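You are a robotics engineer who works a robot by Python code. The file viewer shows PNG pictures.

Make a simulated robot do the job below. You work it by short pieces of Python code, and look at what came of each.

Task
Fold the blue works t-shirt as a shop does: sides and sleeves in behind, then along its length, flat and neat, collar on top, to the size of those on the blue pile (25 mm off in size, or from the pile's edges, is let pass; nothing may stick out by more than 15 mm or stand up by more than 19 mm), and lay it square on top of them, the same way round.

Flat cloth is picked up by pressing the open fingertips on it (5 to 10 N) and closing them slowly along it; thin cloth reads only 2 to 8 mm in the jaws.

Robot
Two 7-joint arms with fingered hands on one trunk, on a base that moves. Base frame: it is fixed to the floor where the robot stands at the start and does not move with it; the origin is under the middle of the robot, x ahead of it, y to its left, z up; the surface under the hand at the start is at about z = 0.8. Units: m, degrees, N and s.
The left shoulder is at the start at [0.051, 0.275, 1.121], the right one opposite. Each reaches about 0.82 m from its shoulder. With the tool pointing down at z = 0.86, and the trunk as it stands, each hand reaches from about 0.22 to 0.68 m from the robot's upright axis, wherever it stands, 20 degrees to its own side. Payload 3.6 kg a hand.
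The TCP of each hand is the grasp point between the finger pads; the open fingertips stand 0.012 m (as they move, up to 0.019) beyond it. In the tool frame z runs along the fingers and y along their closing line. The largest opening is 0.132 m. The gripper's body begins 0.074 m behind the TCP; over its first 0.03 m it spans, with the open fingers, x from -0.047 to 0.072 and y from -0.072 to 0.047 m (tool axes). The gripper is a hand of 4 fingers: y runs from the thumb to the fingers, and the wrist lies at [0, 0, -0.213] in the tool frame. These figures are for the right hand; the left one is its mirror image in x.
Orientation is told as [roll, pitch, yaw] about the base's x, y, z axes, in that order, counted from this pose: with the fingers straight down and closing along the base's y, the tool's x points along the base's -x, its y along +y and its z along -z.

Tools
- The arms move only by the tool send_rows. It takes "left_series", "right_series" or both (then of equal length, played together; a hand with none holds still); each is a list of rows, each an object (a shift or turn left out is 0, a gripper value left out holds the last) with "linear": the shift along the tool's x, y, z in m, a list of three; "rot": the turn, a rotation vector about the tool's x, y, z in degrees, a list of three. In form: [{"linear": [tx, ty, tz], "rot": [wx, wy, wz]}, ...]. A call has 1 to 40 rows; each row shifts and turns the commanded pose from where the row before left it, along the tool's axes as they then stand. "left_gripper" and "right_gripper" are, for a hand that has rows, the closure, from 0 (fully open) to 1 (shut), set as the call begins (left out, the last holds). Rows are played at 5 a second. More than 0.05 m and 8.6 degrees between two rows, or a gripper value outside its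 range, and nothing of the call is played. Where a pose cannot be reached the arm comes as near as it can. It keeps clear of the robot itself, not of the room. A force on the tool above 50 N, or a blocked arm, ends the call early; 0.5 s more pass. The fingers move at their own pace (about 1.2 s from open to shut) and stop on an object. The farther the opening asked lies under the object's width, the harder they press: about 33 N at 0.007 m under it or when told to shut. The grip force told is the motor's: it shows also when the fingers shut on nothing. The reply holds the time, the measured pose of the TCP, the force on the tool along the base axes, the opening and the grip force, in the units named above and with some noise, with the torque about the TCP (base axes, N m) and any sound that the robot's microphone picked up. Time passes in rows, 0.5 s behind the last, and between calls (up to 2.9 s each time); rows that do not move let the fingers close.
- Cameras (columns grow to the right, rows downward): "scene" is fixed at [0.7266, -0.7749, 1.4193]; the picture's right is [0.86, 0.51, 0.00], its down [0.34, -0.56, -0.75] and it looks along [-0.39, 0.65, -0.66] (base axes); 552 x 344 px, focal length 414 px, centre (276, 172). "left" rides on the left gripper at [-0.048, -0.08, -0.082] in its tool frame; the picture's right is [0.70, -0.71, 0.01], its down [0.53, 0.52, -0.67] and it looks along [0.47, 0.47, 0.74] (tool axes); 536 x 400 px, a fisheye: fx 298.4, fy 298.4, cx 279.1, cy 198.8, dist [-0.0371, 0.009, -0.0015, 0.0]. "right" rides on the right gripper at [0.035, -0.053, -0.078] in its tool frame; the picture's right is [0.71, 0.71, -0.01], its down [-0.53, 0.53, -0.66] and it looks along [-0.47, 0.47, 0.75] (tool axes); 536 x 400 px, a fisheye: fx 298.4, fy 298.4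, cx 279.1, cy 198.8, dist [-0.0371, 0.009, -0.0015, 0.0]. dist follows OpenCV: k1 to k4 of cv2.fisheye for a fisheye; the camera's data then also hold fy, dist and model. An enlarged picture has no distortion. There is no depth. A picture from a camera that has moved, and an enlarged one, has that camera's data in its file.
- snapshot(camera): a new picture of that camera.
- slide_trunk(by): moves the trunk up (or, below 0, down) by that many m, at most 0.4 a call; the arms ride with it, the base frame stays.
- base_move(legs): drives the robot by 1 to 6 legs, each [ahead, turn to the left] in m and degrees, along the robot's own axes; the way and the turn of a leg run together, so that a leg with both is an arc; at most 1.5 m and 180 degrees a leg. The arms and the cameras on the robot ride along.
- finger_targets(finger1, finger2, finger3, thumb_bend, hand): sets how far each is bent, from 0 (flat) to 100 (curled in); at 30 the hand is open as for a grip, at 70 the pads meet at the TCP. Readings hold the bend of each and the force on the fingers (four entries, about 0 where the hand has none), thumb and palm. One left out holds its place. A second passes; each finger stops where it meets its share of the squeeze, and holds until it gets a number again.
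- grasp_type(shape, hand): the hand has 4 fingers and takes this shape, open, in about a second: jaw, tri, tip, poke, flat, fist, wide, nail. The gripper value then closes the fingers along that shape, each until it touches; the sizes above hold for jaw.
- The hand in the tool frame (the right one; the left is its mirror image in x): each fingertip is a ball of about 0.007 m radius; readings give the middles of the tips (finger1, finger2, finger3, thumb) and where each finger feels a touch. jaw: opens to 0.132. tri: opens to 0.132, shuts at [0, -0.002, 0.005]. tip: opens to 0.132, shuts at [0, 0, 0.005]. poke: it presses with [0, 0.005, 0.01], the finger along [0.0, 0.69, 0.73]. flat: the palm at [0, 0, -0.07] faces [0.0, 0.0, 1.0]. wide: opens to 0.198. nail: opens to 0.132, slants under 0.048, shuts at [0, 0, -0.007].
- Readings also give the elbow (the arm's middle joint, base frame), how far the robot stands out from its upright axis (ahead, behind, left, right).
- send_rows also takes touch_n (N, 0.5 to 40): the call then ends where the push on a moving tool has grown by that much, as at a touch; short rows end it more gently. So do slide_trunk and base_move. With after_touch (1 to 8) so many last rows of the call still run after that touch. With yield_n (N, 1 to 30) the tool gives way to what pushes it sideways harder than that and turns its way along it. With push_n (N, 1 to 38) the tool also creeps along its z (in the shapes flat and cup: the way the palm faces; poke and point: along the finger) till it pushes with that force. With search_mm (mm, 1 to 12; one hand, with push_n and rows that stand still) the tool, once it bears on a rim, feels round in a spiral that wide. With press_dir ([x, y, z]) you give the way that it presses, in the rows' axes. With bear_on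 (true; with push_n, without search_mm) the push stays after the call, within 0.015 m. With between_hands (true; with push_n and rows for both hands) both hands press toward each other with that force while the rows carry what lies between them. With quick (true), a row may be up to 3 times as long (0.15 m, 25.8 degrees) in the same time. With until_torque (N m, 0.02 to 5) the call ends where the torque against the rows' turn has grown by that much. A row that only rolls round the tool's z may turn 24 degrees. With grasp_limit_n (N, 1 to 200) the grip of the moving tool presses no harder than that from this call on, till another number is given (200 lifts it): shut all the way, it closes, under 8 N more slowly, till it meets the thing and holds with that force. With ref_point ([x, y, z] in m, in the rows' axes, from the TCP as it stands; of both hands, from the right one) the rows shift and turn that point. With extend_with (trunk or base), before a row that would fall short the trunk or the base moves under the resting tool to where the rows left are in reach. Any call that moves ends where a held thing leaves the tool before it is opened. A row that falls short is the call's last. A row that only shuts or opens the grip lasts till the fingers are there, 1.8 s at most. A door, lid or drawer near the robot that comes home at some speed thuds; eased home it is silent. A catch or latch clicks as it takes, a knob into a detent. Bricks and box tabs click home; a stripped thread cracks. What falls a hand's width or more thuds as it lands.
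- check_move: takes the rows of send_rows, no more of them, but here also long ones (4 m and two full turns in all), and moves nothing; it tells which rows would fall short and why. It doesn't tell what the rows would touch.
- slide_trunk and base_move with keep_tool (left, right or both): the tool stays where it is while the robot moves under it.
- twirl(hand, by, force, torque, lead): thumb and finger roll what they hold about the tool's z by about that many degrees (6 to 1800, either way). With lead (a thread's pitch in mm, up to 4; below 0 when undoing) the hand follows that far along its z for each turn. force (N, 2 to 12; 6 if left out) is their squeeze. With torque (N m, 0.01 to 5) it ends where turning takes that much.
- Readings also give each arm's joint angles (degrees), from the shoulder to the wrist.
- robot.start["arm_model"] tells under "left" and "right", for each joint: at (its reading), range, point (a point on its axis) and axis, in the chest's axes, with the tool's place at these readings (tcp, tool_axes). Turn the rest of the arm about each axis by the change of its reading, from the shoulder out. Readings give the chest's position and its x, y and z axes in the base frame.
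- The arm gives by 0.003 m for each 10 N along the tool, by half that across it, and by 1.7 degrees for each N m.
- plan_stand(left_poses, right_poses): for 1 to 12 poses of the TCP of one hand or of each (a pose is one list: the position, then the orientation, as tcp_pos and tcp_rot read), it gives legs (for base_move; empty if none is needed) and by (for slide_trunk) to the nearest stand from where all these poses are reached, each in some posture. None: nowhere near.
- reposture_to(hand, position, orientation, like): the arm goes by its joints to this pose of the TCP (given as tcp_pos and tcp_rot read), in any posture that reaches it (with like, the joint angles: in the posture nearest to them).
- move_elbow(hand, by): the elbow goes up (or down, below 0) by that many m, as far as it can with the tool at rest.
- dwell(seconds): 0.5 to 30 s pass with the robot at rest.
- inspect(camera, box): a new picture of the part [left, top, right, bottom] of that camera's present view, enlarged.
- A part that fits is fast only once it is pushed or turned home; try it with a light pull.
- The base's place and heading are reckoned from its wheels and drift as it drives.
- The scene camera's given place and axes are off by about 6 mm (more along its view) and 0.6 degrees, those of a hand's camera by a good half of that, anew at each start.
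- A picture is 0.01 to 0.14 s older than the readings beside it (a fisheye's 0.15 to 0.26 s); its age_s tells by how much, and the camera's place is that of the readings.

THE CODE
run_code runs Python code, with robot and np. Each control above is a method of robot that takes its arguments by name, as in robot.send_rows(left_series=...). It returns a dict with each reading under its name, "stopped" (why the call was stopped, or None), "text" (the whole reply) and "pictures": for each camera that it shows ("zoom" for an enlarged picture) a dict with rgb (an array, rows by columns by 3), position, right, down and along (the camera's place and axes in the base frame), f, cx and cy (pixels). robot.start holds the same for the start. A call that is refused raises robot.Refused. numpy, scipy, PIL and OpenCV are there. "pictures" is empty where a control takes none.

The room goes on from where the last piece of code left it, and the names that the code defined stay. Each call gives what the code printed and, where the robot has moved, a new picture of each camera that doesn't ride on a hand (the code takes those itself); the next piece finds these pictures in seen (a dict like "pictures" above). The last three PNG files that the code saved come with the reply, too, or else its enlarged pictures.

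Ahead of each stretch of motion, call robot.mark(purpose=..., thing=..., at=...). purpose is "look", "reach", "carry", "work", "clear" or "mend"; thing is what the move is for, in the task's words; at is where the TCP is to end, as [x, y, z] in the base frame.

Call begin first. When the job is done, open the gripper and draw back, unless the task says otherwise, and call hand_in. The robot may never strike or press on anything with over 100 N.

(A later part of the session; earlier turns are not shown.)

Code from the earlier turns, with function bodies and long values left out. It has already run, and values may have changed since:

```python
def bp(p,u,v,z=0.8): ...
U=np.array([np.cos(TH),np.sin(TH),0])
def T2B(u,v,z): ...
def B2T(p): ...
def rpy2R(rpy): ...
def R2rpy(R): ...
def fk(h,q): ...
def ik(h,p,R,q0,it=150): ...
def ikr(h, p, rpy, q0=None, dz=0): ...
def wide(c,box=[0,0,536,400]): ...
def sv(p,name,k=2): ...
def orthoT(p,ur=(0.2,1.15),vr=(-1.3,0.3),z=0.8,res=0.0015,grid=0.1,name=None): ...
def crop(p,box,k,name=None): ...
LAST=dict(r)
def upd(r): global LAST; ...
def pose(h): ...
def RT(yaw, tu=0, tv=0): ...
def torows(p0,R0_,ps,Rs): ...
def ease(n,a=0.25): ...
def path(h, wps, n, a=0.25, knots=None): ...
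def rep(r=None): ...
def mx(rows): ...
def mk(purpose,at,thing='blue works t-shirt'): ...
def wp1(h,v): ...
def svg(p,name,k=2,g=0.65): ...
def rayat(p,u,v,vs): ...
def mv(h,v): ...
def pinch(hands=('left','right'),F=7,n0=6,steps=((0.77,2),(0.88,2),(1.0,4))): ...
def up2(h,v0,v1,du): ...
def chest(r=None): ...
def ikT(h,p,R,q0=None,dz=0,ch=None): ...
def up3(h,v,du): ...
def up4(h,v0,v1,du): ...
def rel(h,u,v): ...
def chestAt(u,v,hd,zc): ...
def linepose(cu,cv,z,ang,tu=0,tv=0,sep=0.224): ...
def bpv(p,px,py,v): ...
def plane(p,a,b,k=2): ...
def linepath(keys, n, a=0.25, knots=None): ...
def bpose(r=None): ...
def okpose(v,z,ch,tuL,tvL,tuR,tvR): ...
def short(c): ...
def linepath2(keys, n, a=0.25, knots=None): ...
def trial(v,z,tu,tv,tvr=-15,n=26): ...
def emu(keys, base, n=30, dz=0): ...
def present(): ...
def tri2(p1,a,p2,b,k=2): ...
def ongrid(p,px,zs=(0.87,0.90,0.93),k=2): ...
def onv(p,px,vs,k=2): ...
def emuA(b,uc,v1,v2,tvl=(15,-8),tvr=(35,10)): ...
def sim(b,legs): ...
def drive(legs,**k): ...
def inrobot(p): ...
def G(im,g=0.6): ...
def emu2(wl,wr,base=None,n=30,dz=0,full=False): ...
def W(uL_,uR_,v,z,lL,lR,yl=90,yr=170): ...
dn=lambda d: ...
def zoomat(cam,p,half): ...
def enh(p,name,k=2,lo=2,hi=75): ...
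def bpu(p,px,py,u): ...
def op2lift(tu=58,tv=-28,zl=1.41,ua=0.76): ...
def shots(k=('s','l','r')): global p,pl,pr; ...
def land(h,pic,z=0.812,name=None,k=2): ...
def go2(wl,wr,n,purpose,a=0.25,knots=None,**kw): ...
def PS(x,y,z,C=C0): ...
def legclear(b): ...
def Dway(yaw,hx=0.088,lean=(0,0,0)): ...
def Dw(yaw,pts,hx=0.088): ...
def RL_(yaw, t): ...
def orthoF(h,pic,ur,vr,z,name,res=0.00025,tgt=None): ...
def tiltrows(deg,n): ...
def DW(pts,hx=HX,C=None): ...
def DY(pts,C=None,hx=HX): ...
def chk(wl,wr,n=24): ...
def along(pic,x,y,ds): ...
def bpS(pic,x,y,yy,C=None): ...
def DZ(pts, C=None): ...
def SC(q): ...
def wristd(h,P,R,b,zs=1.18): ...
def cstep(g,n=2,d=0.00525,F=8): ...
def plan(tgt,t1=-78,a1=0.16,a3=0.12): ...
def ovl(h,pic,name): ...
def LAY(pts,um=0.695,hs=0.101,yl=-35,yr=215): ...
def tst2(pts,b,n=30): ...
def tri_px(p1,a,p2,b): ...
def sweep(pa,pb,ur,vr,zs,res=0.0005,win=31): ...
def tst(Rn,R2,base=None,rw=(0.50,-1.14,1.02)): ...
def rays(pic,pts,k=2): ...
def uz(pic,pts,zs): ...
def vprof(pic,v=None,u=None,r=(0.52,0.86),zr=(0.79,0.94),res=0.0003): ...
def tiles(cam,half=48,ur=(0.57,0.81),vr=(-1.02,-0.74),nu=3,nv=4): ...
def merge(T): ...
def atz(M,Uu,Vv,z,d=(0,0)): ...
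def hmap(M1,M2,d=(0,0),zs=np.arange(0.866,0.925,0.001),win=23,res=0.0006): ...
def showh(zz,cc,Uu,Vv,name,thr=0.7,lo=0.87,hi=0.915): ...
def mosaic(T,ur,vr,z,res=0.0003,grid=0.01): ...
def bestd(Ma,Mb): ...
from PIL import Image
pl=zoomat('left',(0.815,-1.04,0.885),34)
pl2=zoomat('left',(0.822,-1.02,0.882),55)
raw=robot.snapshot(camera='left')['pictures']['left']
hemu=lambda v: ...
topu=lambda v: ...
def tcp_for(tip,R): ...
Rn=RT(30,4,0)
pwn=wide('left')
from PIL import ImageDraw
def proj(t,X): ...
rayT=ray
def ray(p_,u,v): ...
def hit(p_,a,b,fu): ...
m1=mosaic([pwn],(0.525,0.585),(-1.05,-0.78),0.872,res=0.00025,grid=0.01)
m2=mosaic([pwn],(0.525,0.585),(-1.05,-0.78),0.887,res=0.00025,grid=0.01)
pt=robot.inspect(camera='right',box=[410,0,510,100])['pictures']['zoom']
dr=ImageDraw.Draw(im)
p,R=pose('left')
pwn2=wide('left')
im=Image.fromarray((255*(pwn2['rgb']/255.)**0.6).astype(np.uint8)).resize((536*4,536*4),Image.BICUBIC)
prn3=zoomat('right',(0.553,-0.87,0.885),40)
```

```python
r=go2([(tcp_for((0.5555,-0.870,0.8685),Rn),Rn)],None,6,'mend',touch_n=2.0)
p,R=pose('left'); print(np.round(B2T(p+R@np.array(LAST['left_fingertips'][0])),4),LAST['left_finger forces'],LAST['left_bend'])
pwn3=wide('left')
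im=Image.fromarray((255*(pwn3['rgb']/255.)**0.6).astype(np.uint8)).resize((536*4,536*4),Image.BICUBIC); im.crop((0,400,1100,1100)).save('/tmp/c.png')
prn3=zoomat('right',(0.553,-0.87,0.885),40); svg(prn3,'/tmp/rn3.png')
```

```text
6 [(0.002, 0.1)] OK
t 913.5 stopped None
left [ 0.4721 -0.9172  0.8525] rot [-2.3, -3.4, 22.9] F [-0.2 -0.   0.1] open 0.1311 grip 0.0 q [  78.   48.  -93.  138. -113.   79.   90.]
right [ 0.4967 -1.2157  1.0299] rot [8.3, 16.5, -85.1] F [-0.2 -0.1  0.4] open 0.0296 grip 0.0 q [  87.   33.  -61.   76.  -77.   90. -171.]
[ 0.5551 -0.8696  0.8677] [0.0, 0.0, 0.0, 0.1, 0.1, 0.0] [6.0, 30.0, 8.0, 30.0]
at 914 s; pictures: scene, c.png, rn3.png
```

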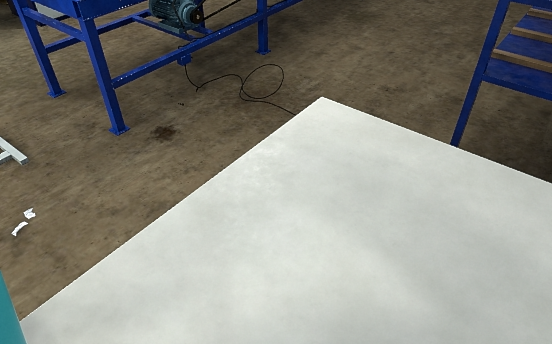

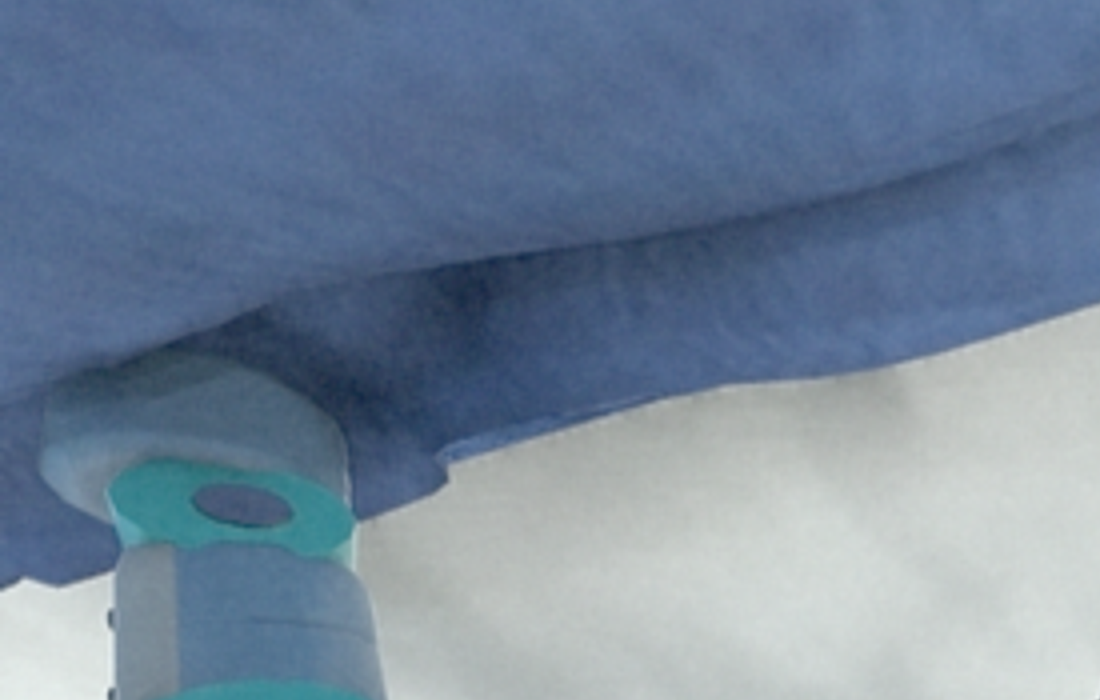

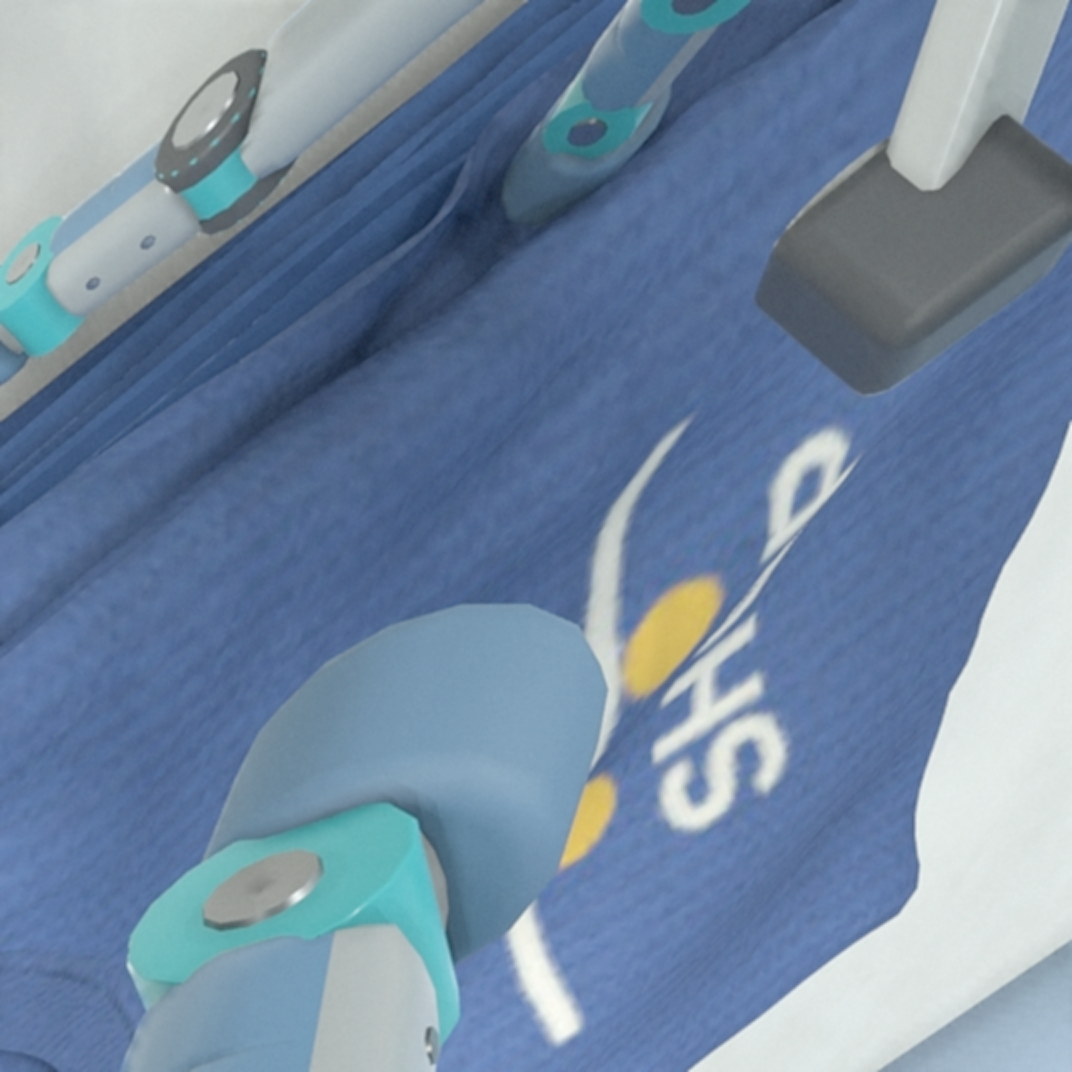

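```python
Rn2=RT(30,7,-5)
print('cam',np.round(B2T(T2B(*tcp_for((0.5555,-0.870,0.858),Rn2))+Rn2@np.array([-0.048,-0.08,-0.082])),3),[np.round(B2T(T2B(*tcp_for((0.5555,-0.870,0.858),Rn2))+Rn2@np.array(q)),3).tolist() for q in LAST['left_fingertips']])
r=go2([(tcp_for((0.5545,-0.870,0.8665),Rn2),Rn2)],None,4,'mend')
r=go2([(tcp_for((0.5545,-0.870,0.853),Rn2),Rn2)],None,11,'mend',touch_n=1.5)
p,R=pose('left'); print(np.round(B2T(p+R@np.array(LAST['left_fingertips'][0])),4),LAST['left_finger forces'],LAST['left_bend'],LAST['left_torque'])
pwn3=wide('left')
im=Image.fromarray((255*(pwn3['rgb']/255.)**0.6).astype(np.uint8)).resize((536*4,536*4),Image.BICUBIC); im.crop((0,400,1100,1100)).save('/tmp/c.png')
prn3=zoomat('right',(0.553,-0.87,0.885),40); svg(prn3,'/tmp/rn3.png')
```

```text
cam [ 0.543 -0.957  0.937] [[0.556, -0.87, 0.858], [0.438, -0.856, 0.829], [0.391, -0.963, 0.843], [0.509, -0.982, 0.845]]
4 [(0.001, 1.8)] OK
t 914.6 stopped None
left [ 0.4719 -0.9178  0.8514] rot [-7.6, -3.7, 22.8] F [-0.2 -0.4  0.3] open 0.1311 grip 0.1 q [  77.   48.  -94.  141. -120.   81.   94.]
right [ 0.4968 -1.2155  1.03  ] rot [8.3, 16.5, -85.1] F [-0.1 -0.   0.1] open 0.0296 grip 0.1 q [  87.   33.  -61.   76.  -77.   90. -171.]
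11 [(0.002, 0.0)] OK
t 915.9 stopped stopped in row 4 (left hand): the force on the tool changed by as much as was asked; the commanded pose now lies on the row's line, as far along as the tool got
left [ 0.4715 -0.9176  0.8503] rot [-7.6, -3.9, 22.7] F [0.1 0.2 0.6] open 0.1311 grip 0.1 q [  77.   48.  -94.  141. -121.   81.   94.]
right [ 0.4966 -1.2157  1.03  ] rot [8.3, 16.5, -85.1] F [-0.2  0.1  0.1] open 0.0296 grip 0.2 q [  87.   33.  -61.   76.  -77.   90. -171.]
[ 0.5546 -0.8686  0.8666] [0.0, 0.0, 0.0, 0.0, 0.0, 0.0] [4.0, 30.0, 7.0, 30.0] [-0.04, -0.07, -0.03]
at 916 s; pictures: scene, c.png, rn3.png
```

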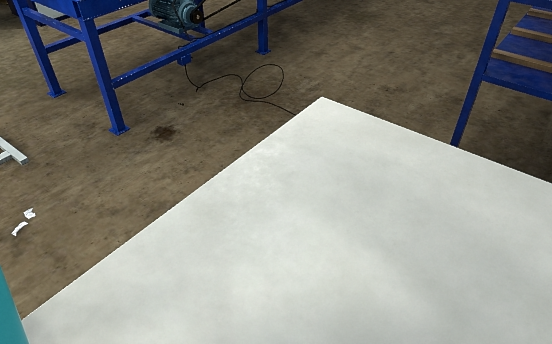

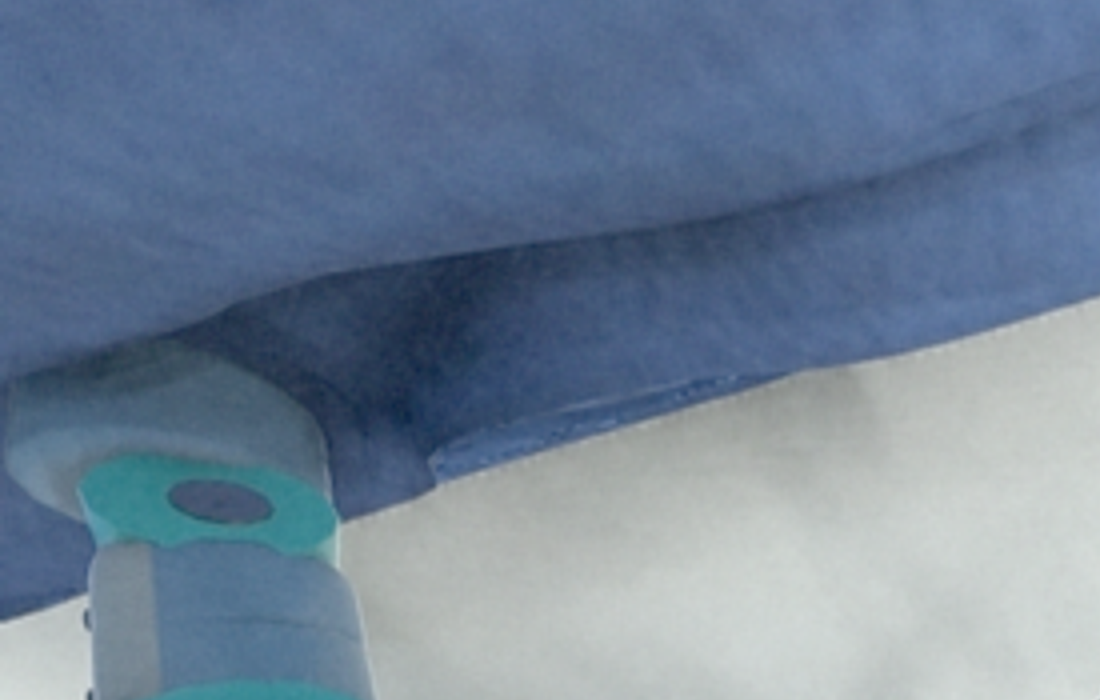

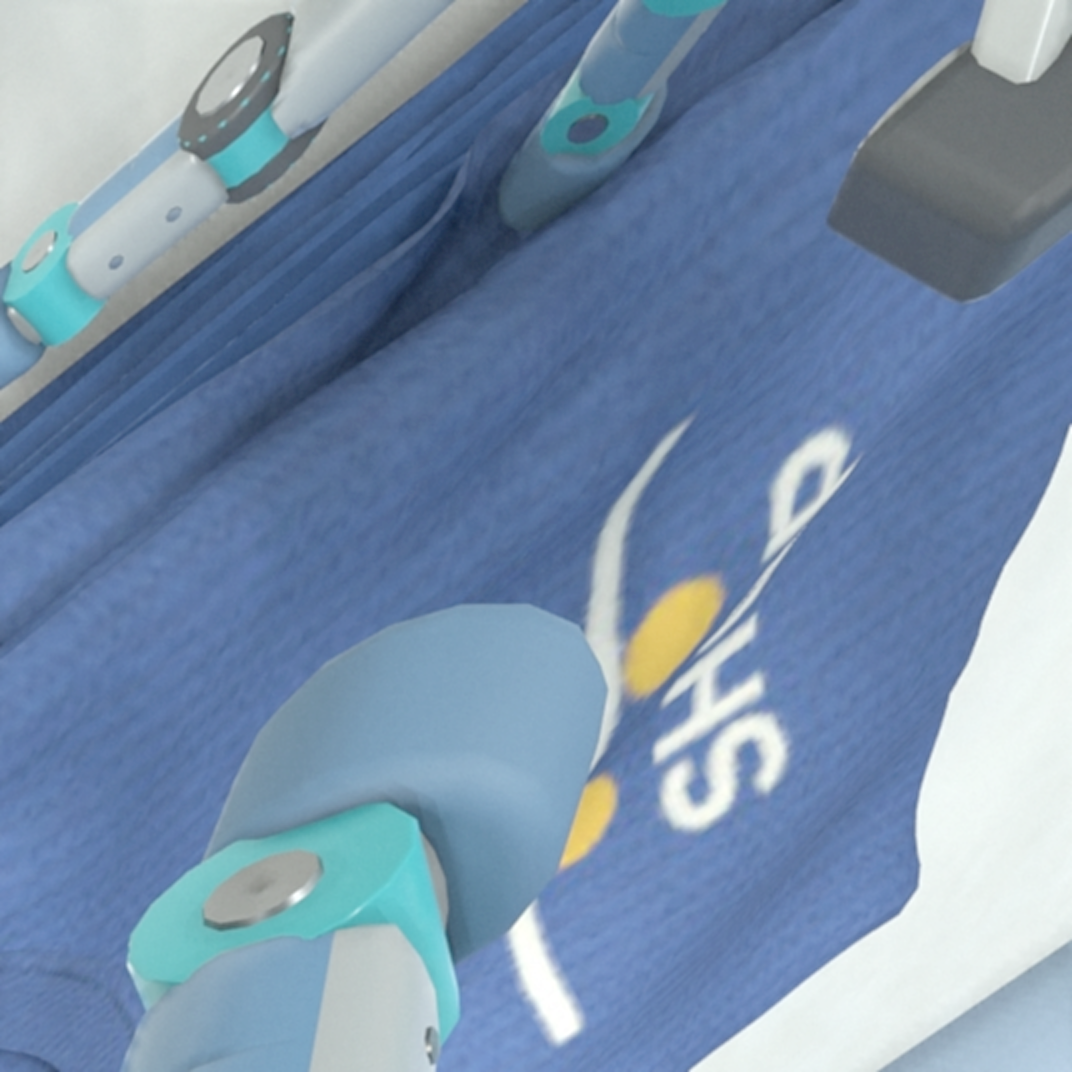

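```python
f1=np.array(LAST['left_fingertips'][0])
r=go2([(tcp_for((0.553,-0.869,0.870),Rn2),Rn2),(tcp_for((0.5465,-0.869,0.870),Rn2),Rn2),(tcp_for((0.546,-0.869,0.867),Rn2),Rn2)],None,5,'mend')
p,R=pose('left'); t0=B2T(p)
mk('mend',tuple(t0+np.array([0.010,0,0]))) if False else robot.mark(purpose='mend',thing='blue works t-shirt',at=[float(x) for x in T2B(*(t0+np.array([0.010,0,0])))])
dl=R.T@(U*0.010/6)
rows=[{'linear':[0,0,0],'rot':[0,0,0]}]*3+[{'linear':[float(x) for x in dl],'rot':[0,0,0]}]*6
r=robot.send_rows(left_series=rows,push_n=3.0); upd(r); rep()
p,R=pose('left'); print(np.round(B2T(p+R@np.array(LAST['left_fingertips'][0])),4),LAST['left_finger forces'],LAST['left_bend'],LAST['left_torque'])
pwn3=wide('left')
im=Image.fromarray((255*(pwn3['rgb']/255.)**0.6).astype(np.uint8)).resize((536*4,536*4),Image.BICUBIC); im.crop((0,400,1100,1100)).save('/tmp/c.png')
prn3=zoomat('right',(0.553,-0.87,0.885),40); svg(prn3,'/tmp/rn3.png')
```

```text
5 [(0.004, 0.3)] OK
t 917.3 stopped None
left [ 0.4633 -0.9189  0.851 ] rot [-7.6, -3.4, 22.8] F [ 0.4  0.5 -0.1] open 0.1311 grip 0.0 q [  76.   47.  -93.  142. -121.   82.   96.]
right [ 0.4967 -1.2158  1.0299] rot [8.3, 16.5, -85.1] F [-0.2 -0.1  0.2] open 0.0296 grip 0.0 q [  87.   33.  -61.   76.  -77.   90. -171.]
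t 919.5 stopped None
left [ 0.4722 -0.9188  0.8497] rot [-7.7, -3.6, 22.9] F [-2.1  0.4  3.6] open 0.1311 grip 0.0 q [  76.   48.  -94.  141. -121.   81.   94.]
right [ 0.4964 -1.2157  1.0301] rot [8.3, 16.5, -85.1] F [-0.2 -0.1  0.2] open 0.0296 grip 0.0 q [  87.   33.  -61.   76.  -77.   90. -171.]
[ 0.5541 -0.8703  0.866 ] [0.0, 0.1, 0.0, 0.0, 0.0, 0.1] [5.0, 30.0, 7.0, 30.0] [0.08, -0.32, 0.11]
at 920 s; pictures: scene, c.png, rn3.png
```

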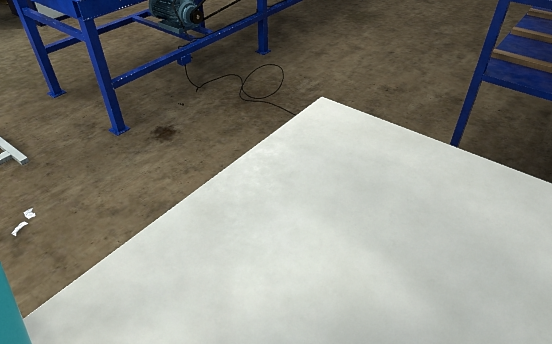

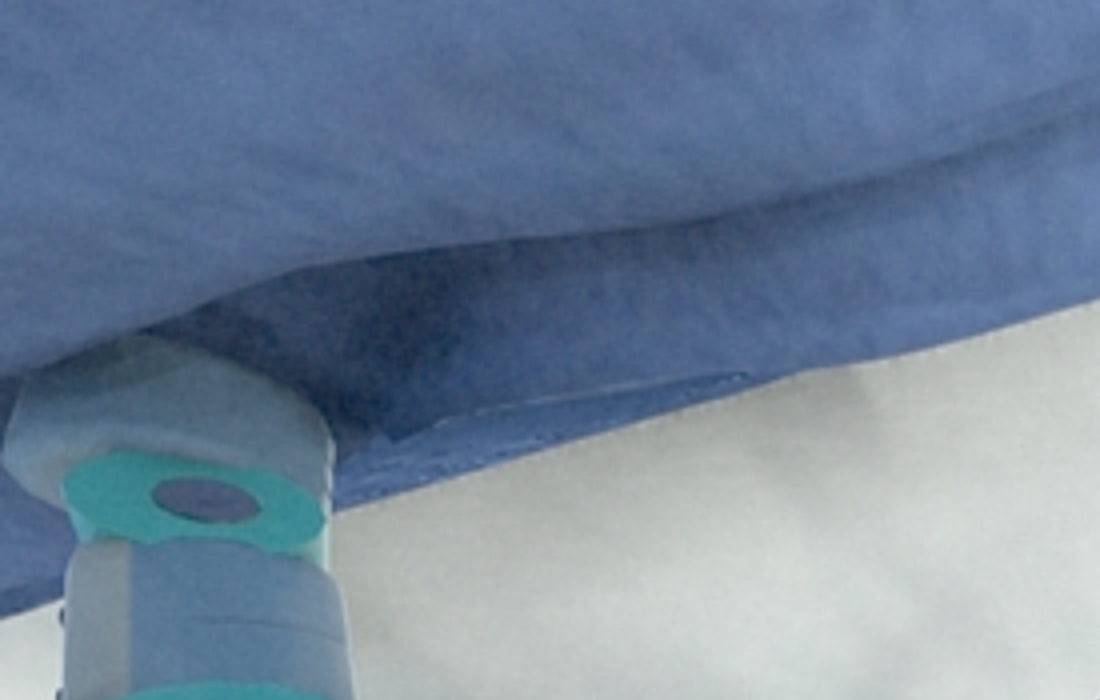

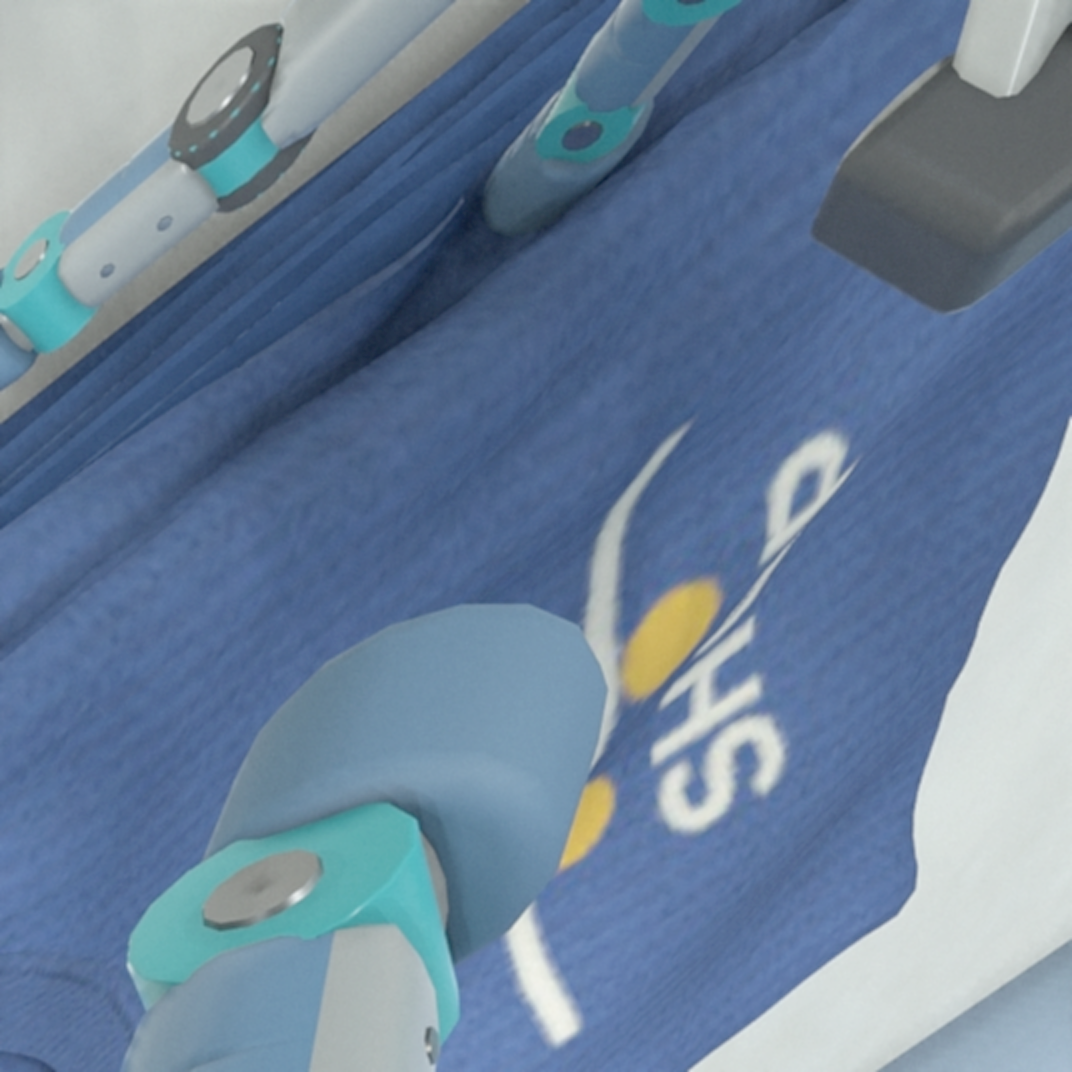

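```python
f1=np.array(LAST['left_fingertips'][0])
Rn3=RT(25,12,-5)
t_=tcp_for((0.5425,-0.997,0.866),Rn3)
print(np.round(t_,3),[np.round(B2T(T2B(*t_)+Rn3@np.array(q)),3).tolist() for q in LAST['left_fingertips']],'cam',np.round(B2T(T2B(*t_)+Rn3@np.array([-0.048,-0.08,-0.082])),3))
pR,RR=pose('right'); print('right tips',[np.round(B2T(pR+RR@np.array(q)),3).tolist() for q in LAST['right_fingertips']])
wl=[(tcp_for((0.5535,-0.870,0.8705),Rn2),Rn2),(tcp_for((0.536,-0.872,0.890),Rn2),Rn2),(tcp_for((0.522,-0.93,0.898),RT(27,10,-5)),RT(27,10,-5)),(tcp_for((0.524,-0.997,0.895),Rn3),Rn3)]
print(chk(wl+[(t_,Rn3)],None,14))
```

```text
[ 0.459 -1.038  0.841] [[0.543, -0.997, 0.866], [0.431, -0.973, 0.825], [0.373, -1.076, 0.834], [0.488, -1.105, 0.846]] cam [ 0.516 -1.084  0.941]
right tips [[0.479, -1.132, 1.059], [0.518, -1.211, 1.029], [0.514, -1.308, 1.011], [0.477, -1.218, 1.022]]
OK
at 920 s; pictures: scene
```

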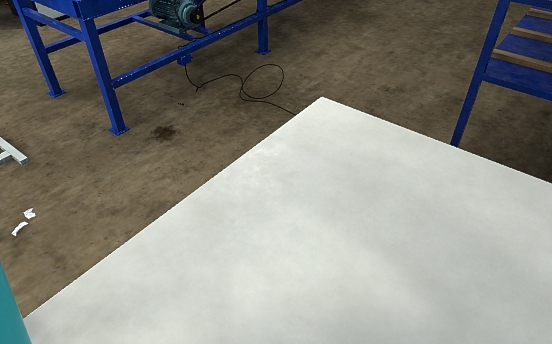

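```python
r=go2(wl,None,12,'mend')
p,R=pose('left'); print(np.round(B2T(p+R@np.array(LAST['left_fingertips'][0])),4),LAST['left_bend'])
pwn4=wide('left'); svg(pwn4,'/tmp/w.png'); print(B2T(pwn4['position']))
prn4=zoomat('right',(0.553,-0.93,0.885),60); svg(prn4,'/tmp/rn3.png')
```

```text
12 [(0.021, 1.3)] OK
t 922.3 stopped None
left [ 0.4412 -1.0381  0.8717] rot [-9.6, -8.3, 17.8] F [ 0.2  0.1 -0.4] open 0.1311 grip 0.1 q [  85.   28.  -88.  120. -111.   85.   88.]
right [ 0.4969 -1.2156  1.0299] rot [8.3, 16.5, -85.1] F [-0.3 -0.   0.2] open 0.0296 grip 0.1 q [  87.   33.  -61.   76.  -77.   90. -171.]
[ 0.5258 -0.9974  0.8945] [5.0, 30.0, 7.0, 30.0]
[ 0.49687696 -1.09435411  0.9648    ]
at 922 s; pictures: scene, w.png, rn3.png
```

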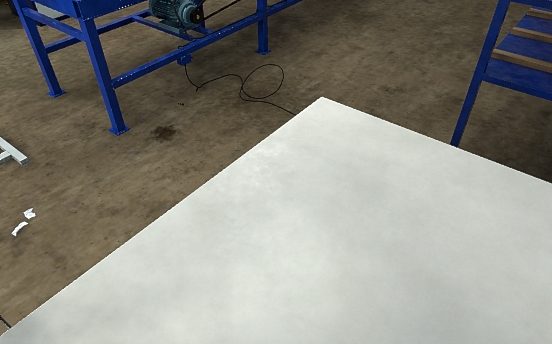

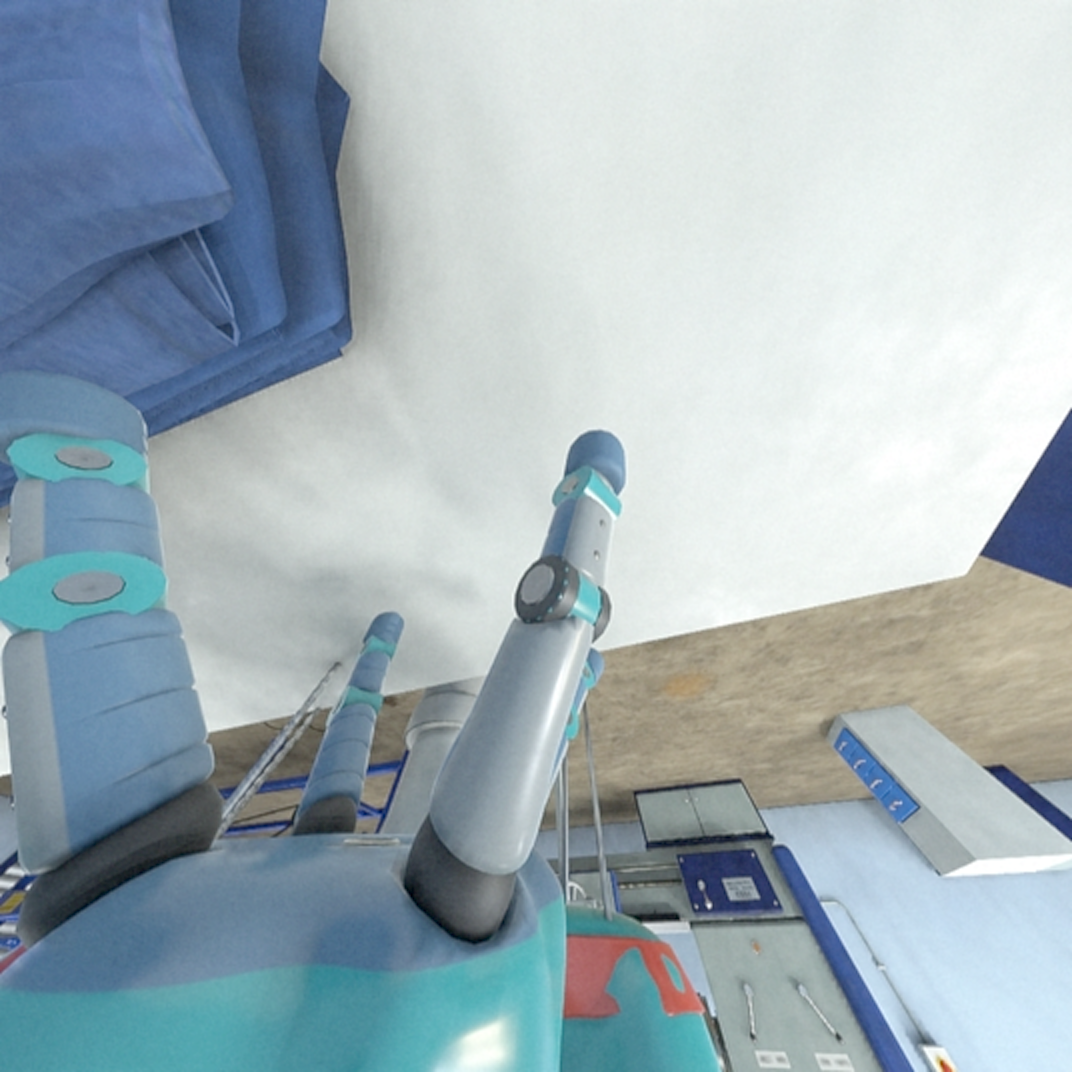

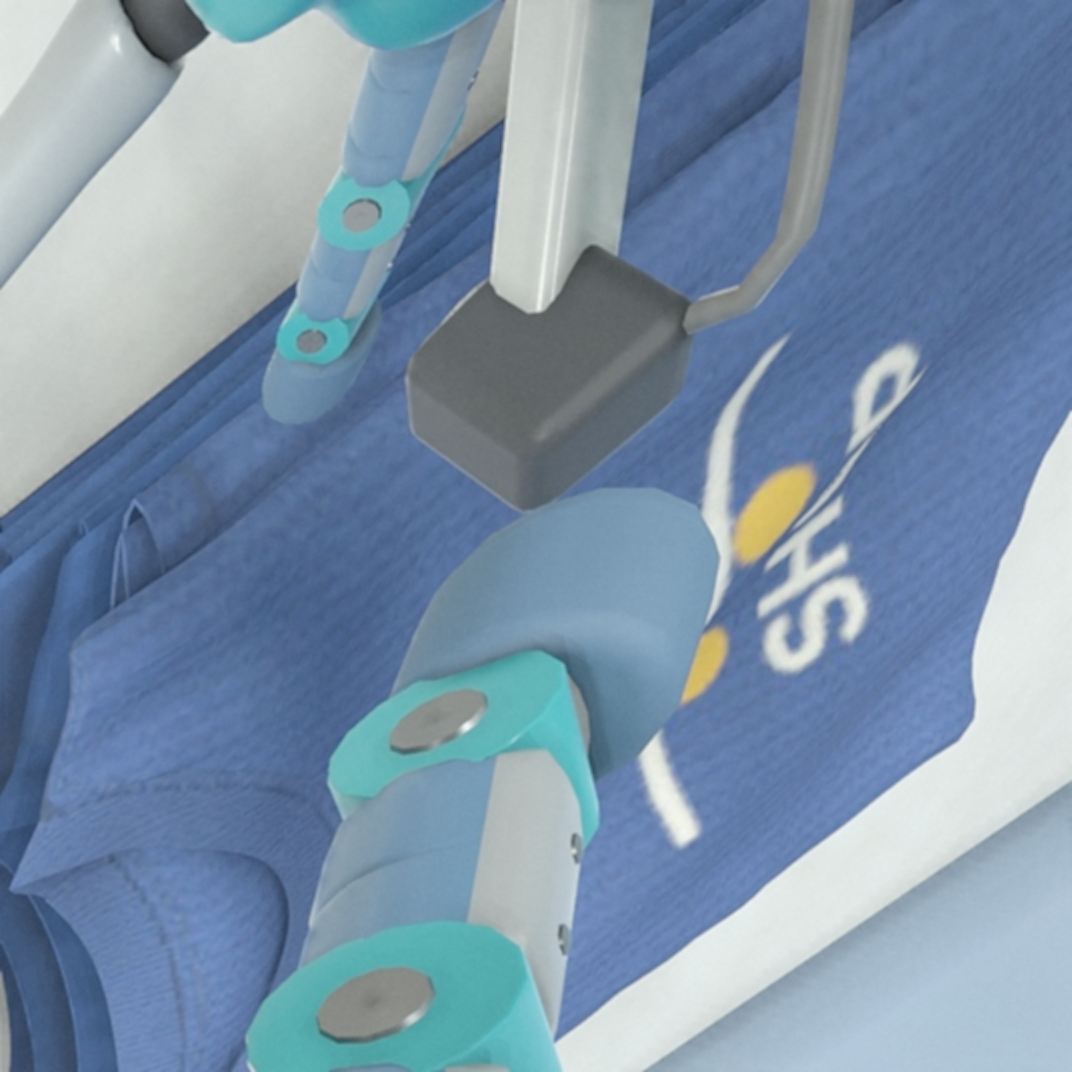

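```python
print('hem corner',tri2(pwn4,(237,345),pwn,(751,287)))
print('shoulder',tri2(pwn4,(231,205),pwn,(960,97)))
for z in (0.856,0.86,0.864): print(z,[np.round(B2T(bp(pwn4,a/2,b/2,z))[:2],4).tolist() for a,b in ((284,320),(240,345),(142,410))])
im=Image.fromarray((255*(pwn4['rgb']/255.)**0.6).astype(np.uint8)).resize((536*4,536*4),Image.BICUBIC); dr=ImageDraw.Draw(im)
for X,c in ((T2B(0.547,-0.99,0.859),'red'),(T2B(0.556,-0.99,0.859),'lime')):
    a,b=proj(pwn4,X); dr.ellipse([a*4-5,b*4-5,a*4+5,b*4+5],outline=c,width=2)
im.crop((0,200,900,1050)).save('/tmp/c.png')
```

```text
hem corner (array([ 0.539, -1.016,  0.872]), np.float64(0.002))
shoulder (array([ 0.556, -1.043,  0.878]), np.float64(0.0))
0.856 [[0.5466, -1.0234], [0.5468, -1.0037], [0.545, -0.9504]]
0.86 [[0.5448, -1.026], [0.5449, -1.007], [0.5432, -0.9557]]
0.864 [[0.543, -1.0286], [0.5431, -1.0104], [0.5415, -0.961]]
at 922 s; pictures: c.png
```

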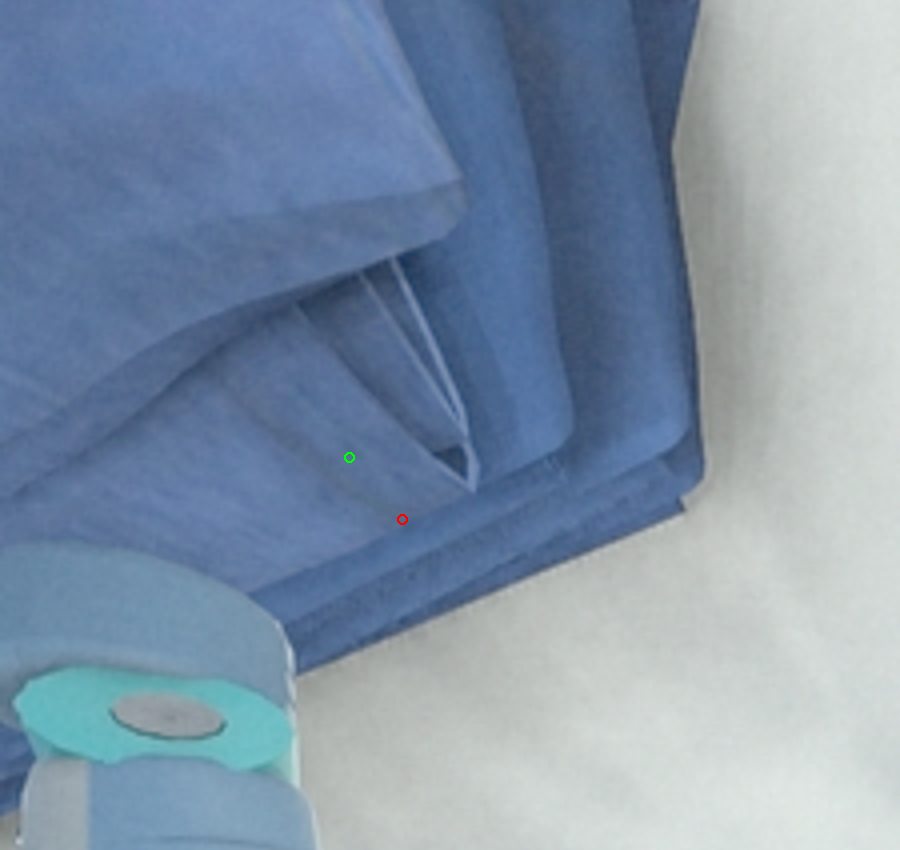

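```python
r=go2([(tcp_for((0.537,-1.002,0.888),Rn3),Rn3),(tcp_for((0.544,-1.003,0.872),Rn3),Rn3)],None,4,'mend')
r=go2([(tcp_for((0.544,-1.003,0.861),Rn3),Rn3)],None,7,'mend',touch_n=1.2)
p,R=pose('left'); tip=B2T(p+R@np.array(LAST['left_fingertips'][0])); print(np.round(tip,4),LAST['left_bend'])
if LAST['stopped'] and tip[2]<0.871:
    t0=B2T(p); robot.mark(purpose='mend',thing='blue works t-shirt',at=[float(x) for x in T2B(*(t0+np.array([0.011,0,0])))])
    dl=R.T@(U*0.011/6)
    rows=[{'linear':[0,0,0],'rot':[0,0,0]}]*2+[{'linear':[float(x) for x in dl],'rot':[0,0,0]}]*6
    r=robot.send_rows(left_series=rows,push_n=3.0); upd(r); rep()
    p,R=pose('left'); print(np.round(B2T(p+R@np.array(LAST['left_fingertips'][0])),4),LAST['left_bend'])
pwn5=wide('left')
im=Image.fromarray((255*(pwn5['rgb']/255.)**0.6).astype(np.uint8)).resize((536*4,536*4),Image.BICUBIC); im.crop((0,300,1100,1200)).save('/tmp/c.png')
prn4=zoomat('right',(0.553,-0.97,0.885),50); svg(prn4,'/tmp/rn3.png')
```

```text
4 [(0.011, 0.3)] OK
t 923.6 stopped None
left [ 0.4601 -1.044   0.8479] rot [-10.0, -8.9, 17.9] F [-0.1 -0.   0. ] open 0.1311 grip 0.1 q [  83.   28.  -91.  117. -114.   83.   85.]
right [ 0.4969 -1.2156  1.0299] rot [8.3, 16.5, -85.1] F [-0.1  0.1  0.2] open 0.0296 grip 0.0 q [  87.   33.  -61.   76.  -77.   90. -171.]
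7 [(0.002, 0.1)] OK
t 925.1 stopped stopped in row 5 (left hand): the force on the tool changed by as much as was asked; the commanded pose now lies on the row's line, as far along as the tool got
left [ 0.4599 -1.043   0.8428] rot [-9.6, -9.2, 18.1] F [-0.1 -0.1  0.6] open 0.1311 grip 0.1 q [  83.   28.  -91.  116. -115.   83.   85.]
right [ 0.4968 -1.2156  1.0299] rot [8.3, 16.5, -85.1] F [-0.3 -0.   0.1] open 0.0296 grip 0.1 q [  87.   33.  -61.   76.  -77.   90. -171.]
[ 0.5442 -1.0016  0.8688] [4.0, 30.0, 7.0, 30.0]
t 927.1 stopped None
left [ 0.4701 -1.044   0.8425] rot [-9.7, -9.2, 18.2] F [-1.8 -0.2  3.5] open 0.1311 grip 0.1 q [  82.   29.  -91.  116. -115.   82.   83.]
right [ 0.4966 -1.2155  1.0295] rot [8.3, 16.5, -85.1] F [-0.2 -0.   0.2] open 0.0296 grip 0.0 q [  87.   33.  -61.   76.  -77.   90. -171.]
[ 0.5542 -1.003   0.8669] [5.0, 30.0, 6.0, 30.0]
at 927 s; pictures: scene, c.png, rn3.png
```

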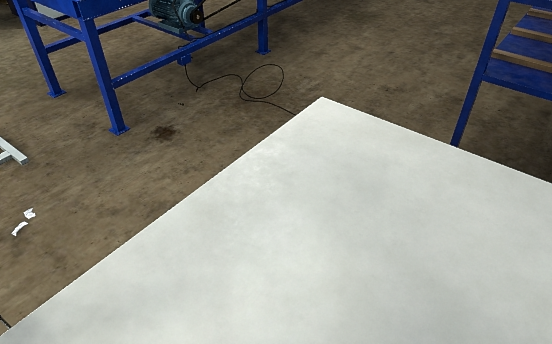

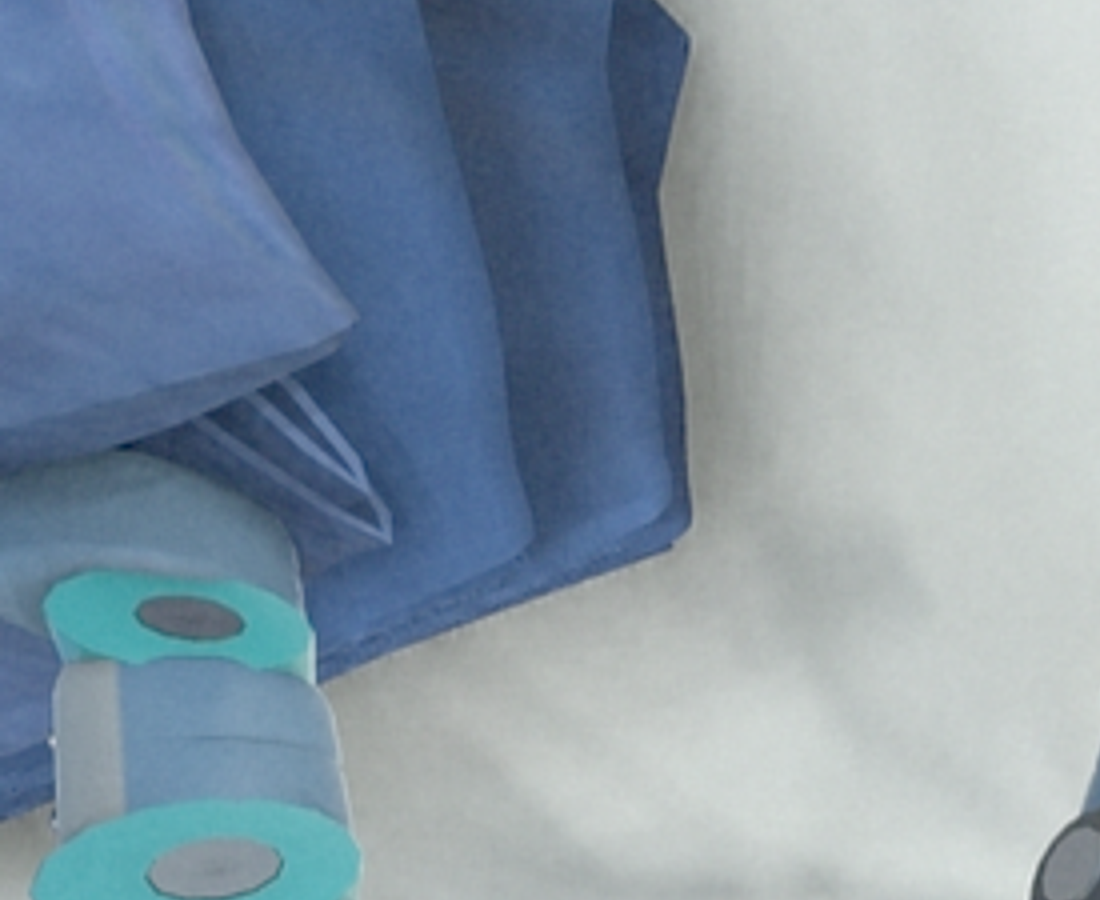

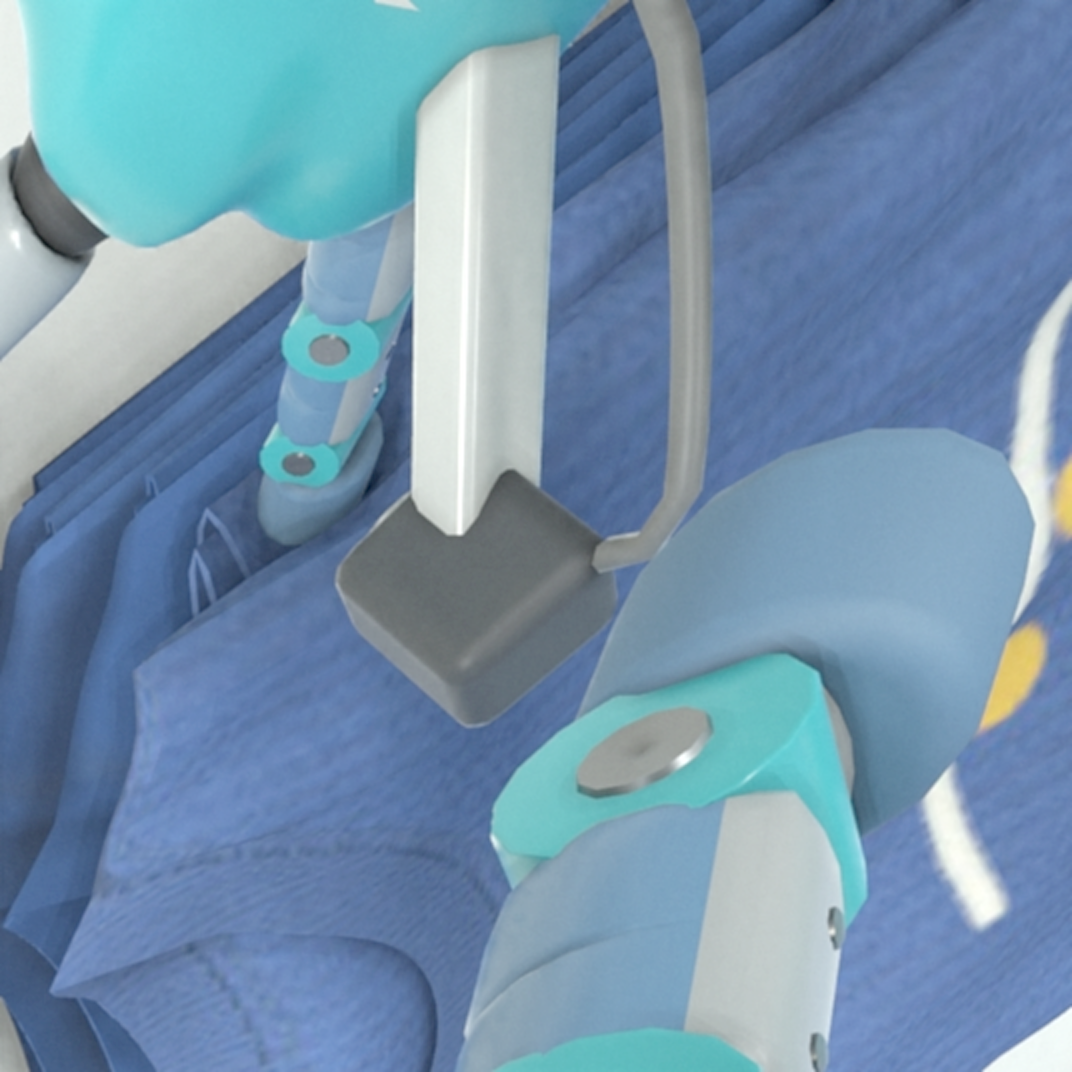

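```python
f1=np.array(LAST['left_fingertips'][0])
wl=[(tcp_for((0.5535,-1.003,0.8712),Rn3),Rn3),(tcp_for((0.533,-1.002,0.888),Rn3),Rn3),(tcp_for((0.525,-0.97,0.93),RT(27,8,-3)),RT(27,8,-3)),((0.478,-0.89,0.99),RT(32,4,0))]
r=go2(wl,None,14,'clear')
pwn6=wide('left'); svg(pwn6,'/tmp/w.png'); print(B2T(pwn6['position']))
m1=mosaic([pwn6],(0.525,0.60),(-1.06,-0.70),0.872,res=0.0003,grid=0.01); m2=mosaic([pwn6],(0.525,0.60),(-1.06,-0.70),0.887,res=0.0003,grid=0.01)
Image.fromarray(np.vstack([m1,m2]).astype(np.uint8)).save('/tmp/mos.png')
prn4=zoomat('right',(0.553,-0.93,0.885),60); svg(prn4,'/tmp/rn3.png')
```

```text
14 [(0.025, 2.0)] left hand would fall short: row 12, 13 (row 12: joint 4, 6 at its end (1 is at the shoulder); short by 0.008 m and 0.0 degrees; the last pose is in reach with the trunk moved by -0.05 m; with extend_with the robot looks for a place from which the rows are in r
[ 0.52502808 -1.10017172  0.9368    ]
at 927 s; pictures: scene, w.png, mos.png, rn3.png
```

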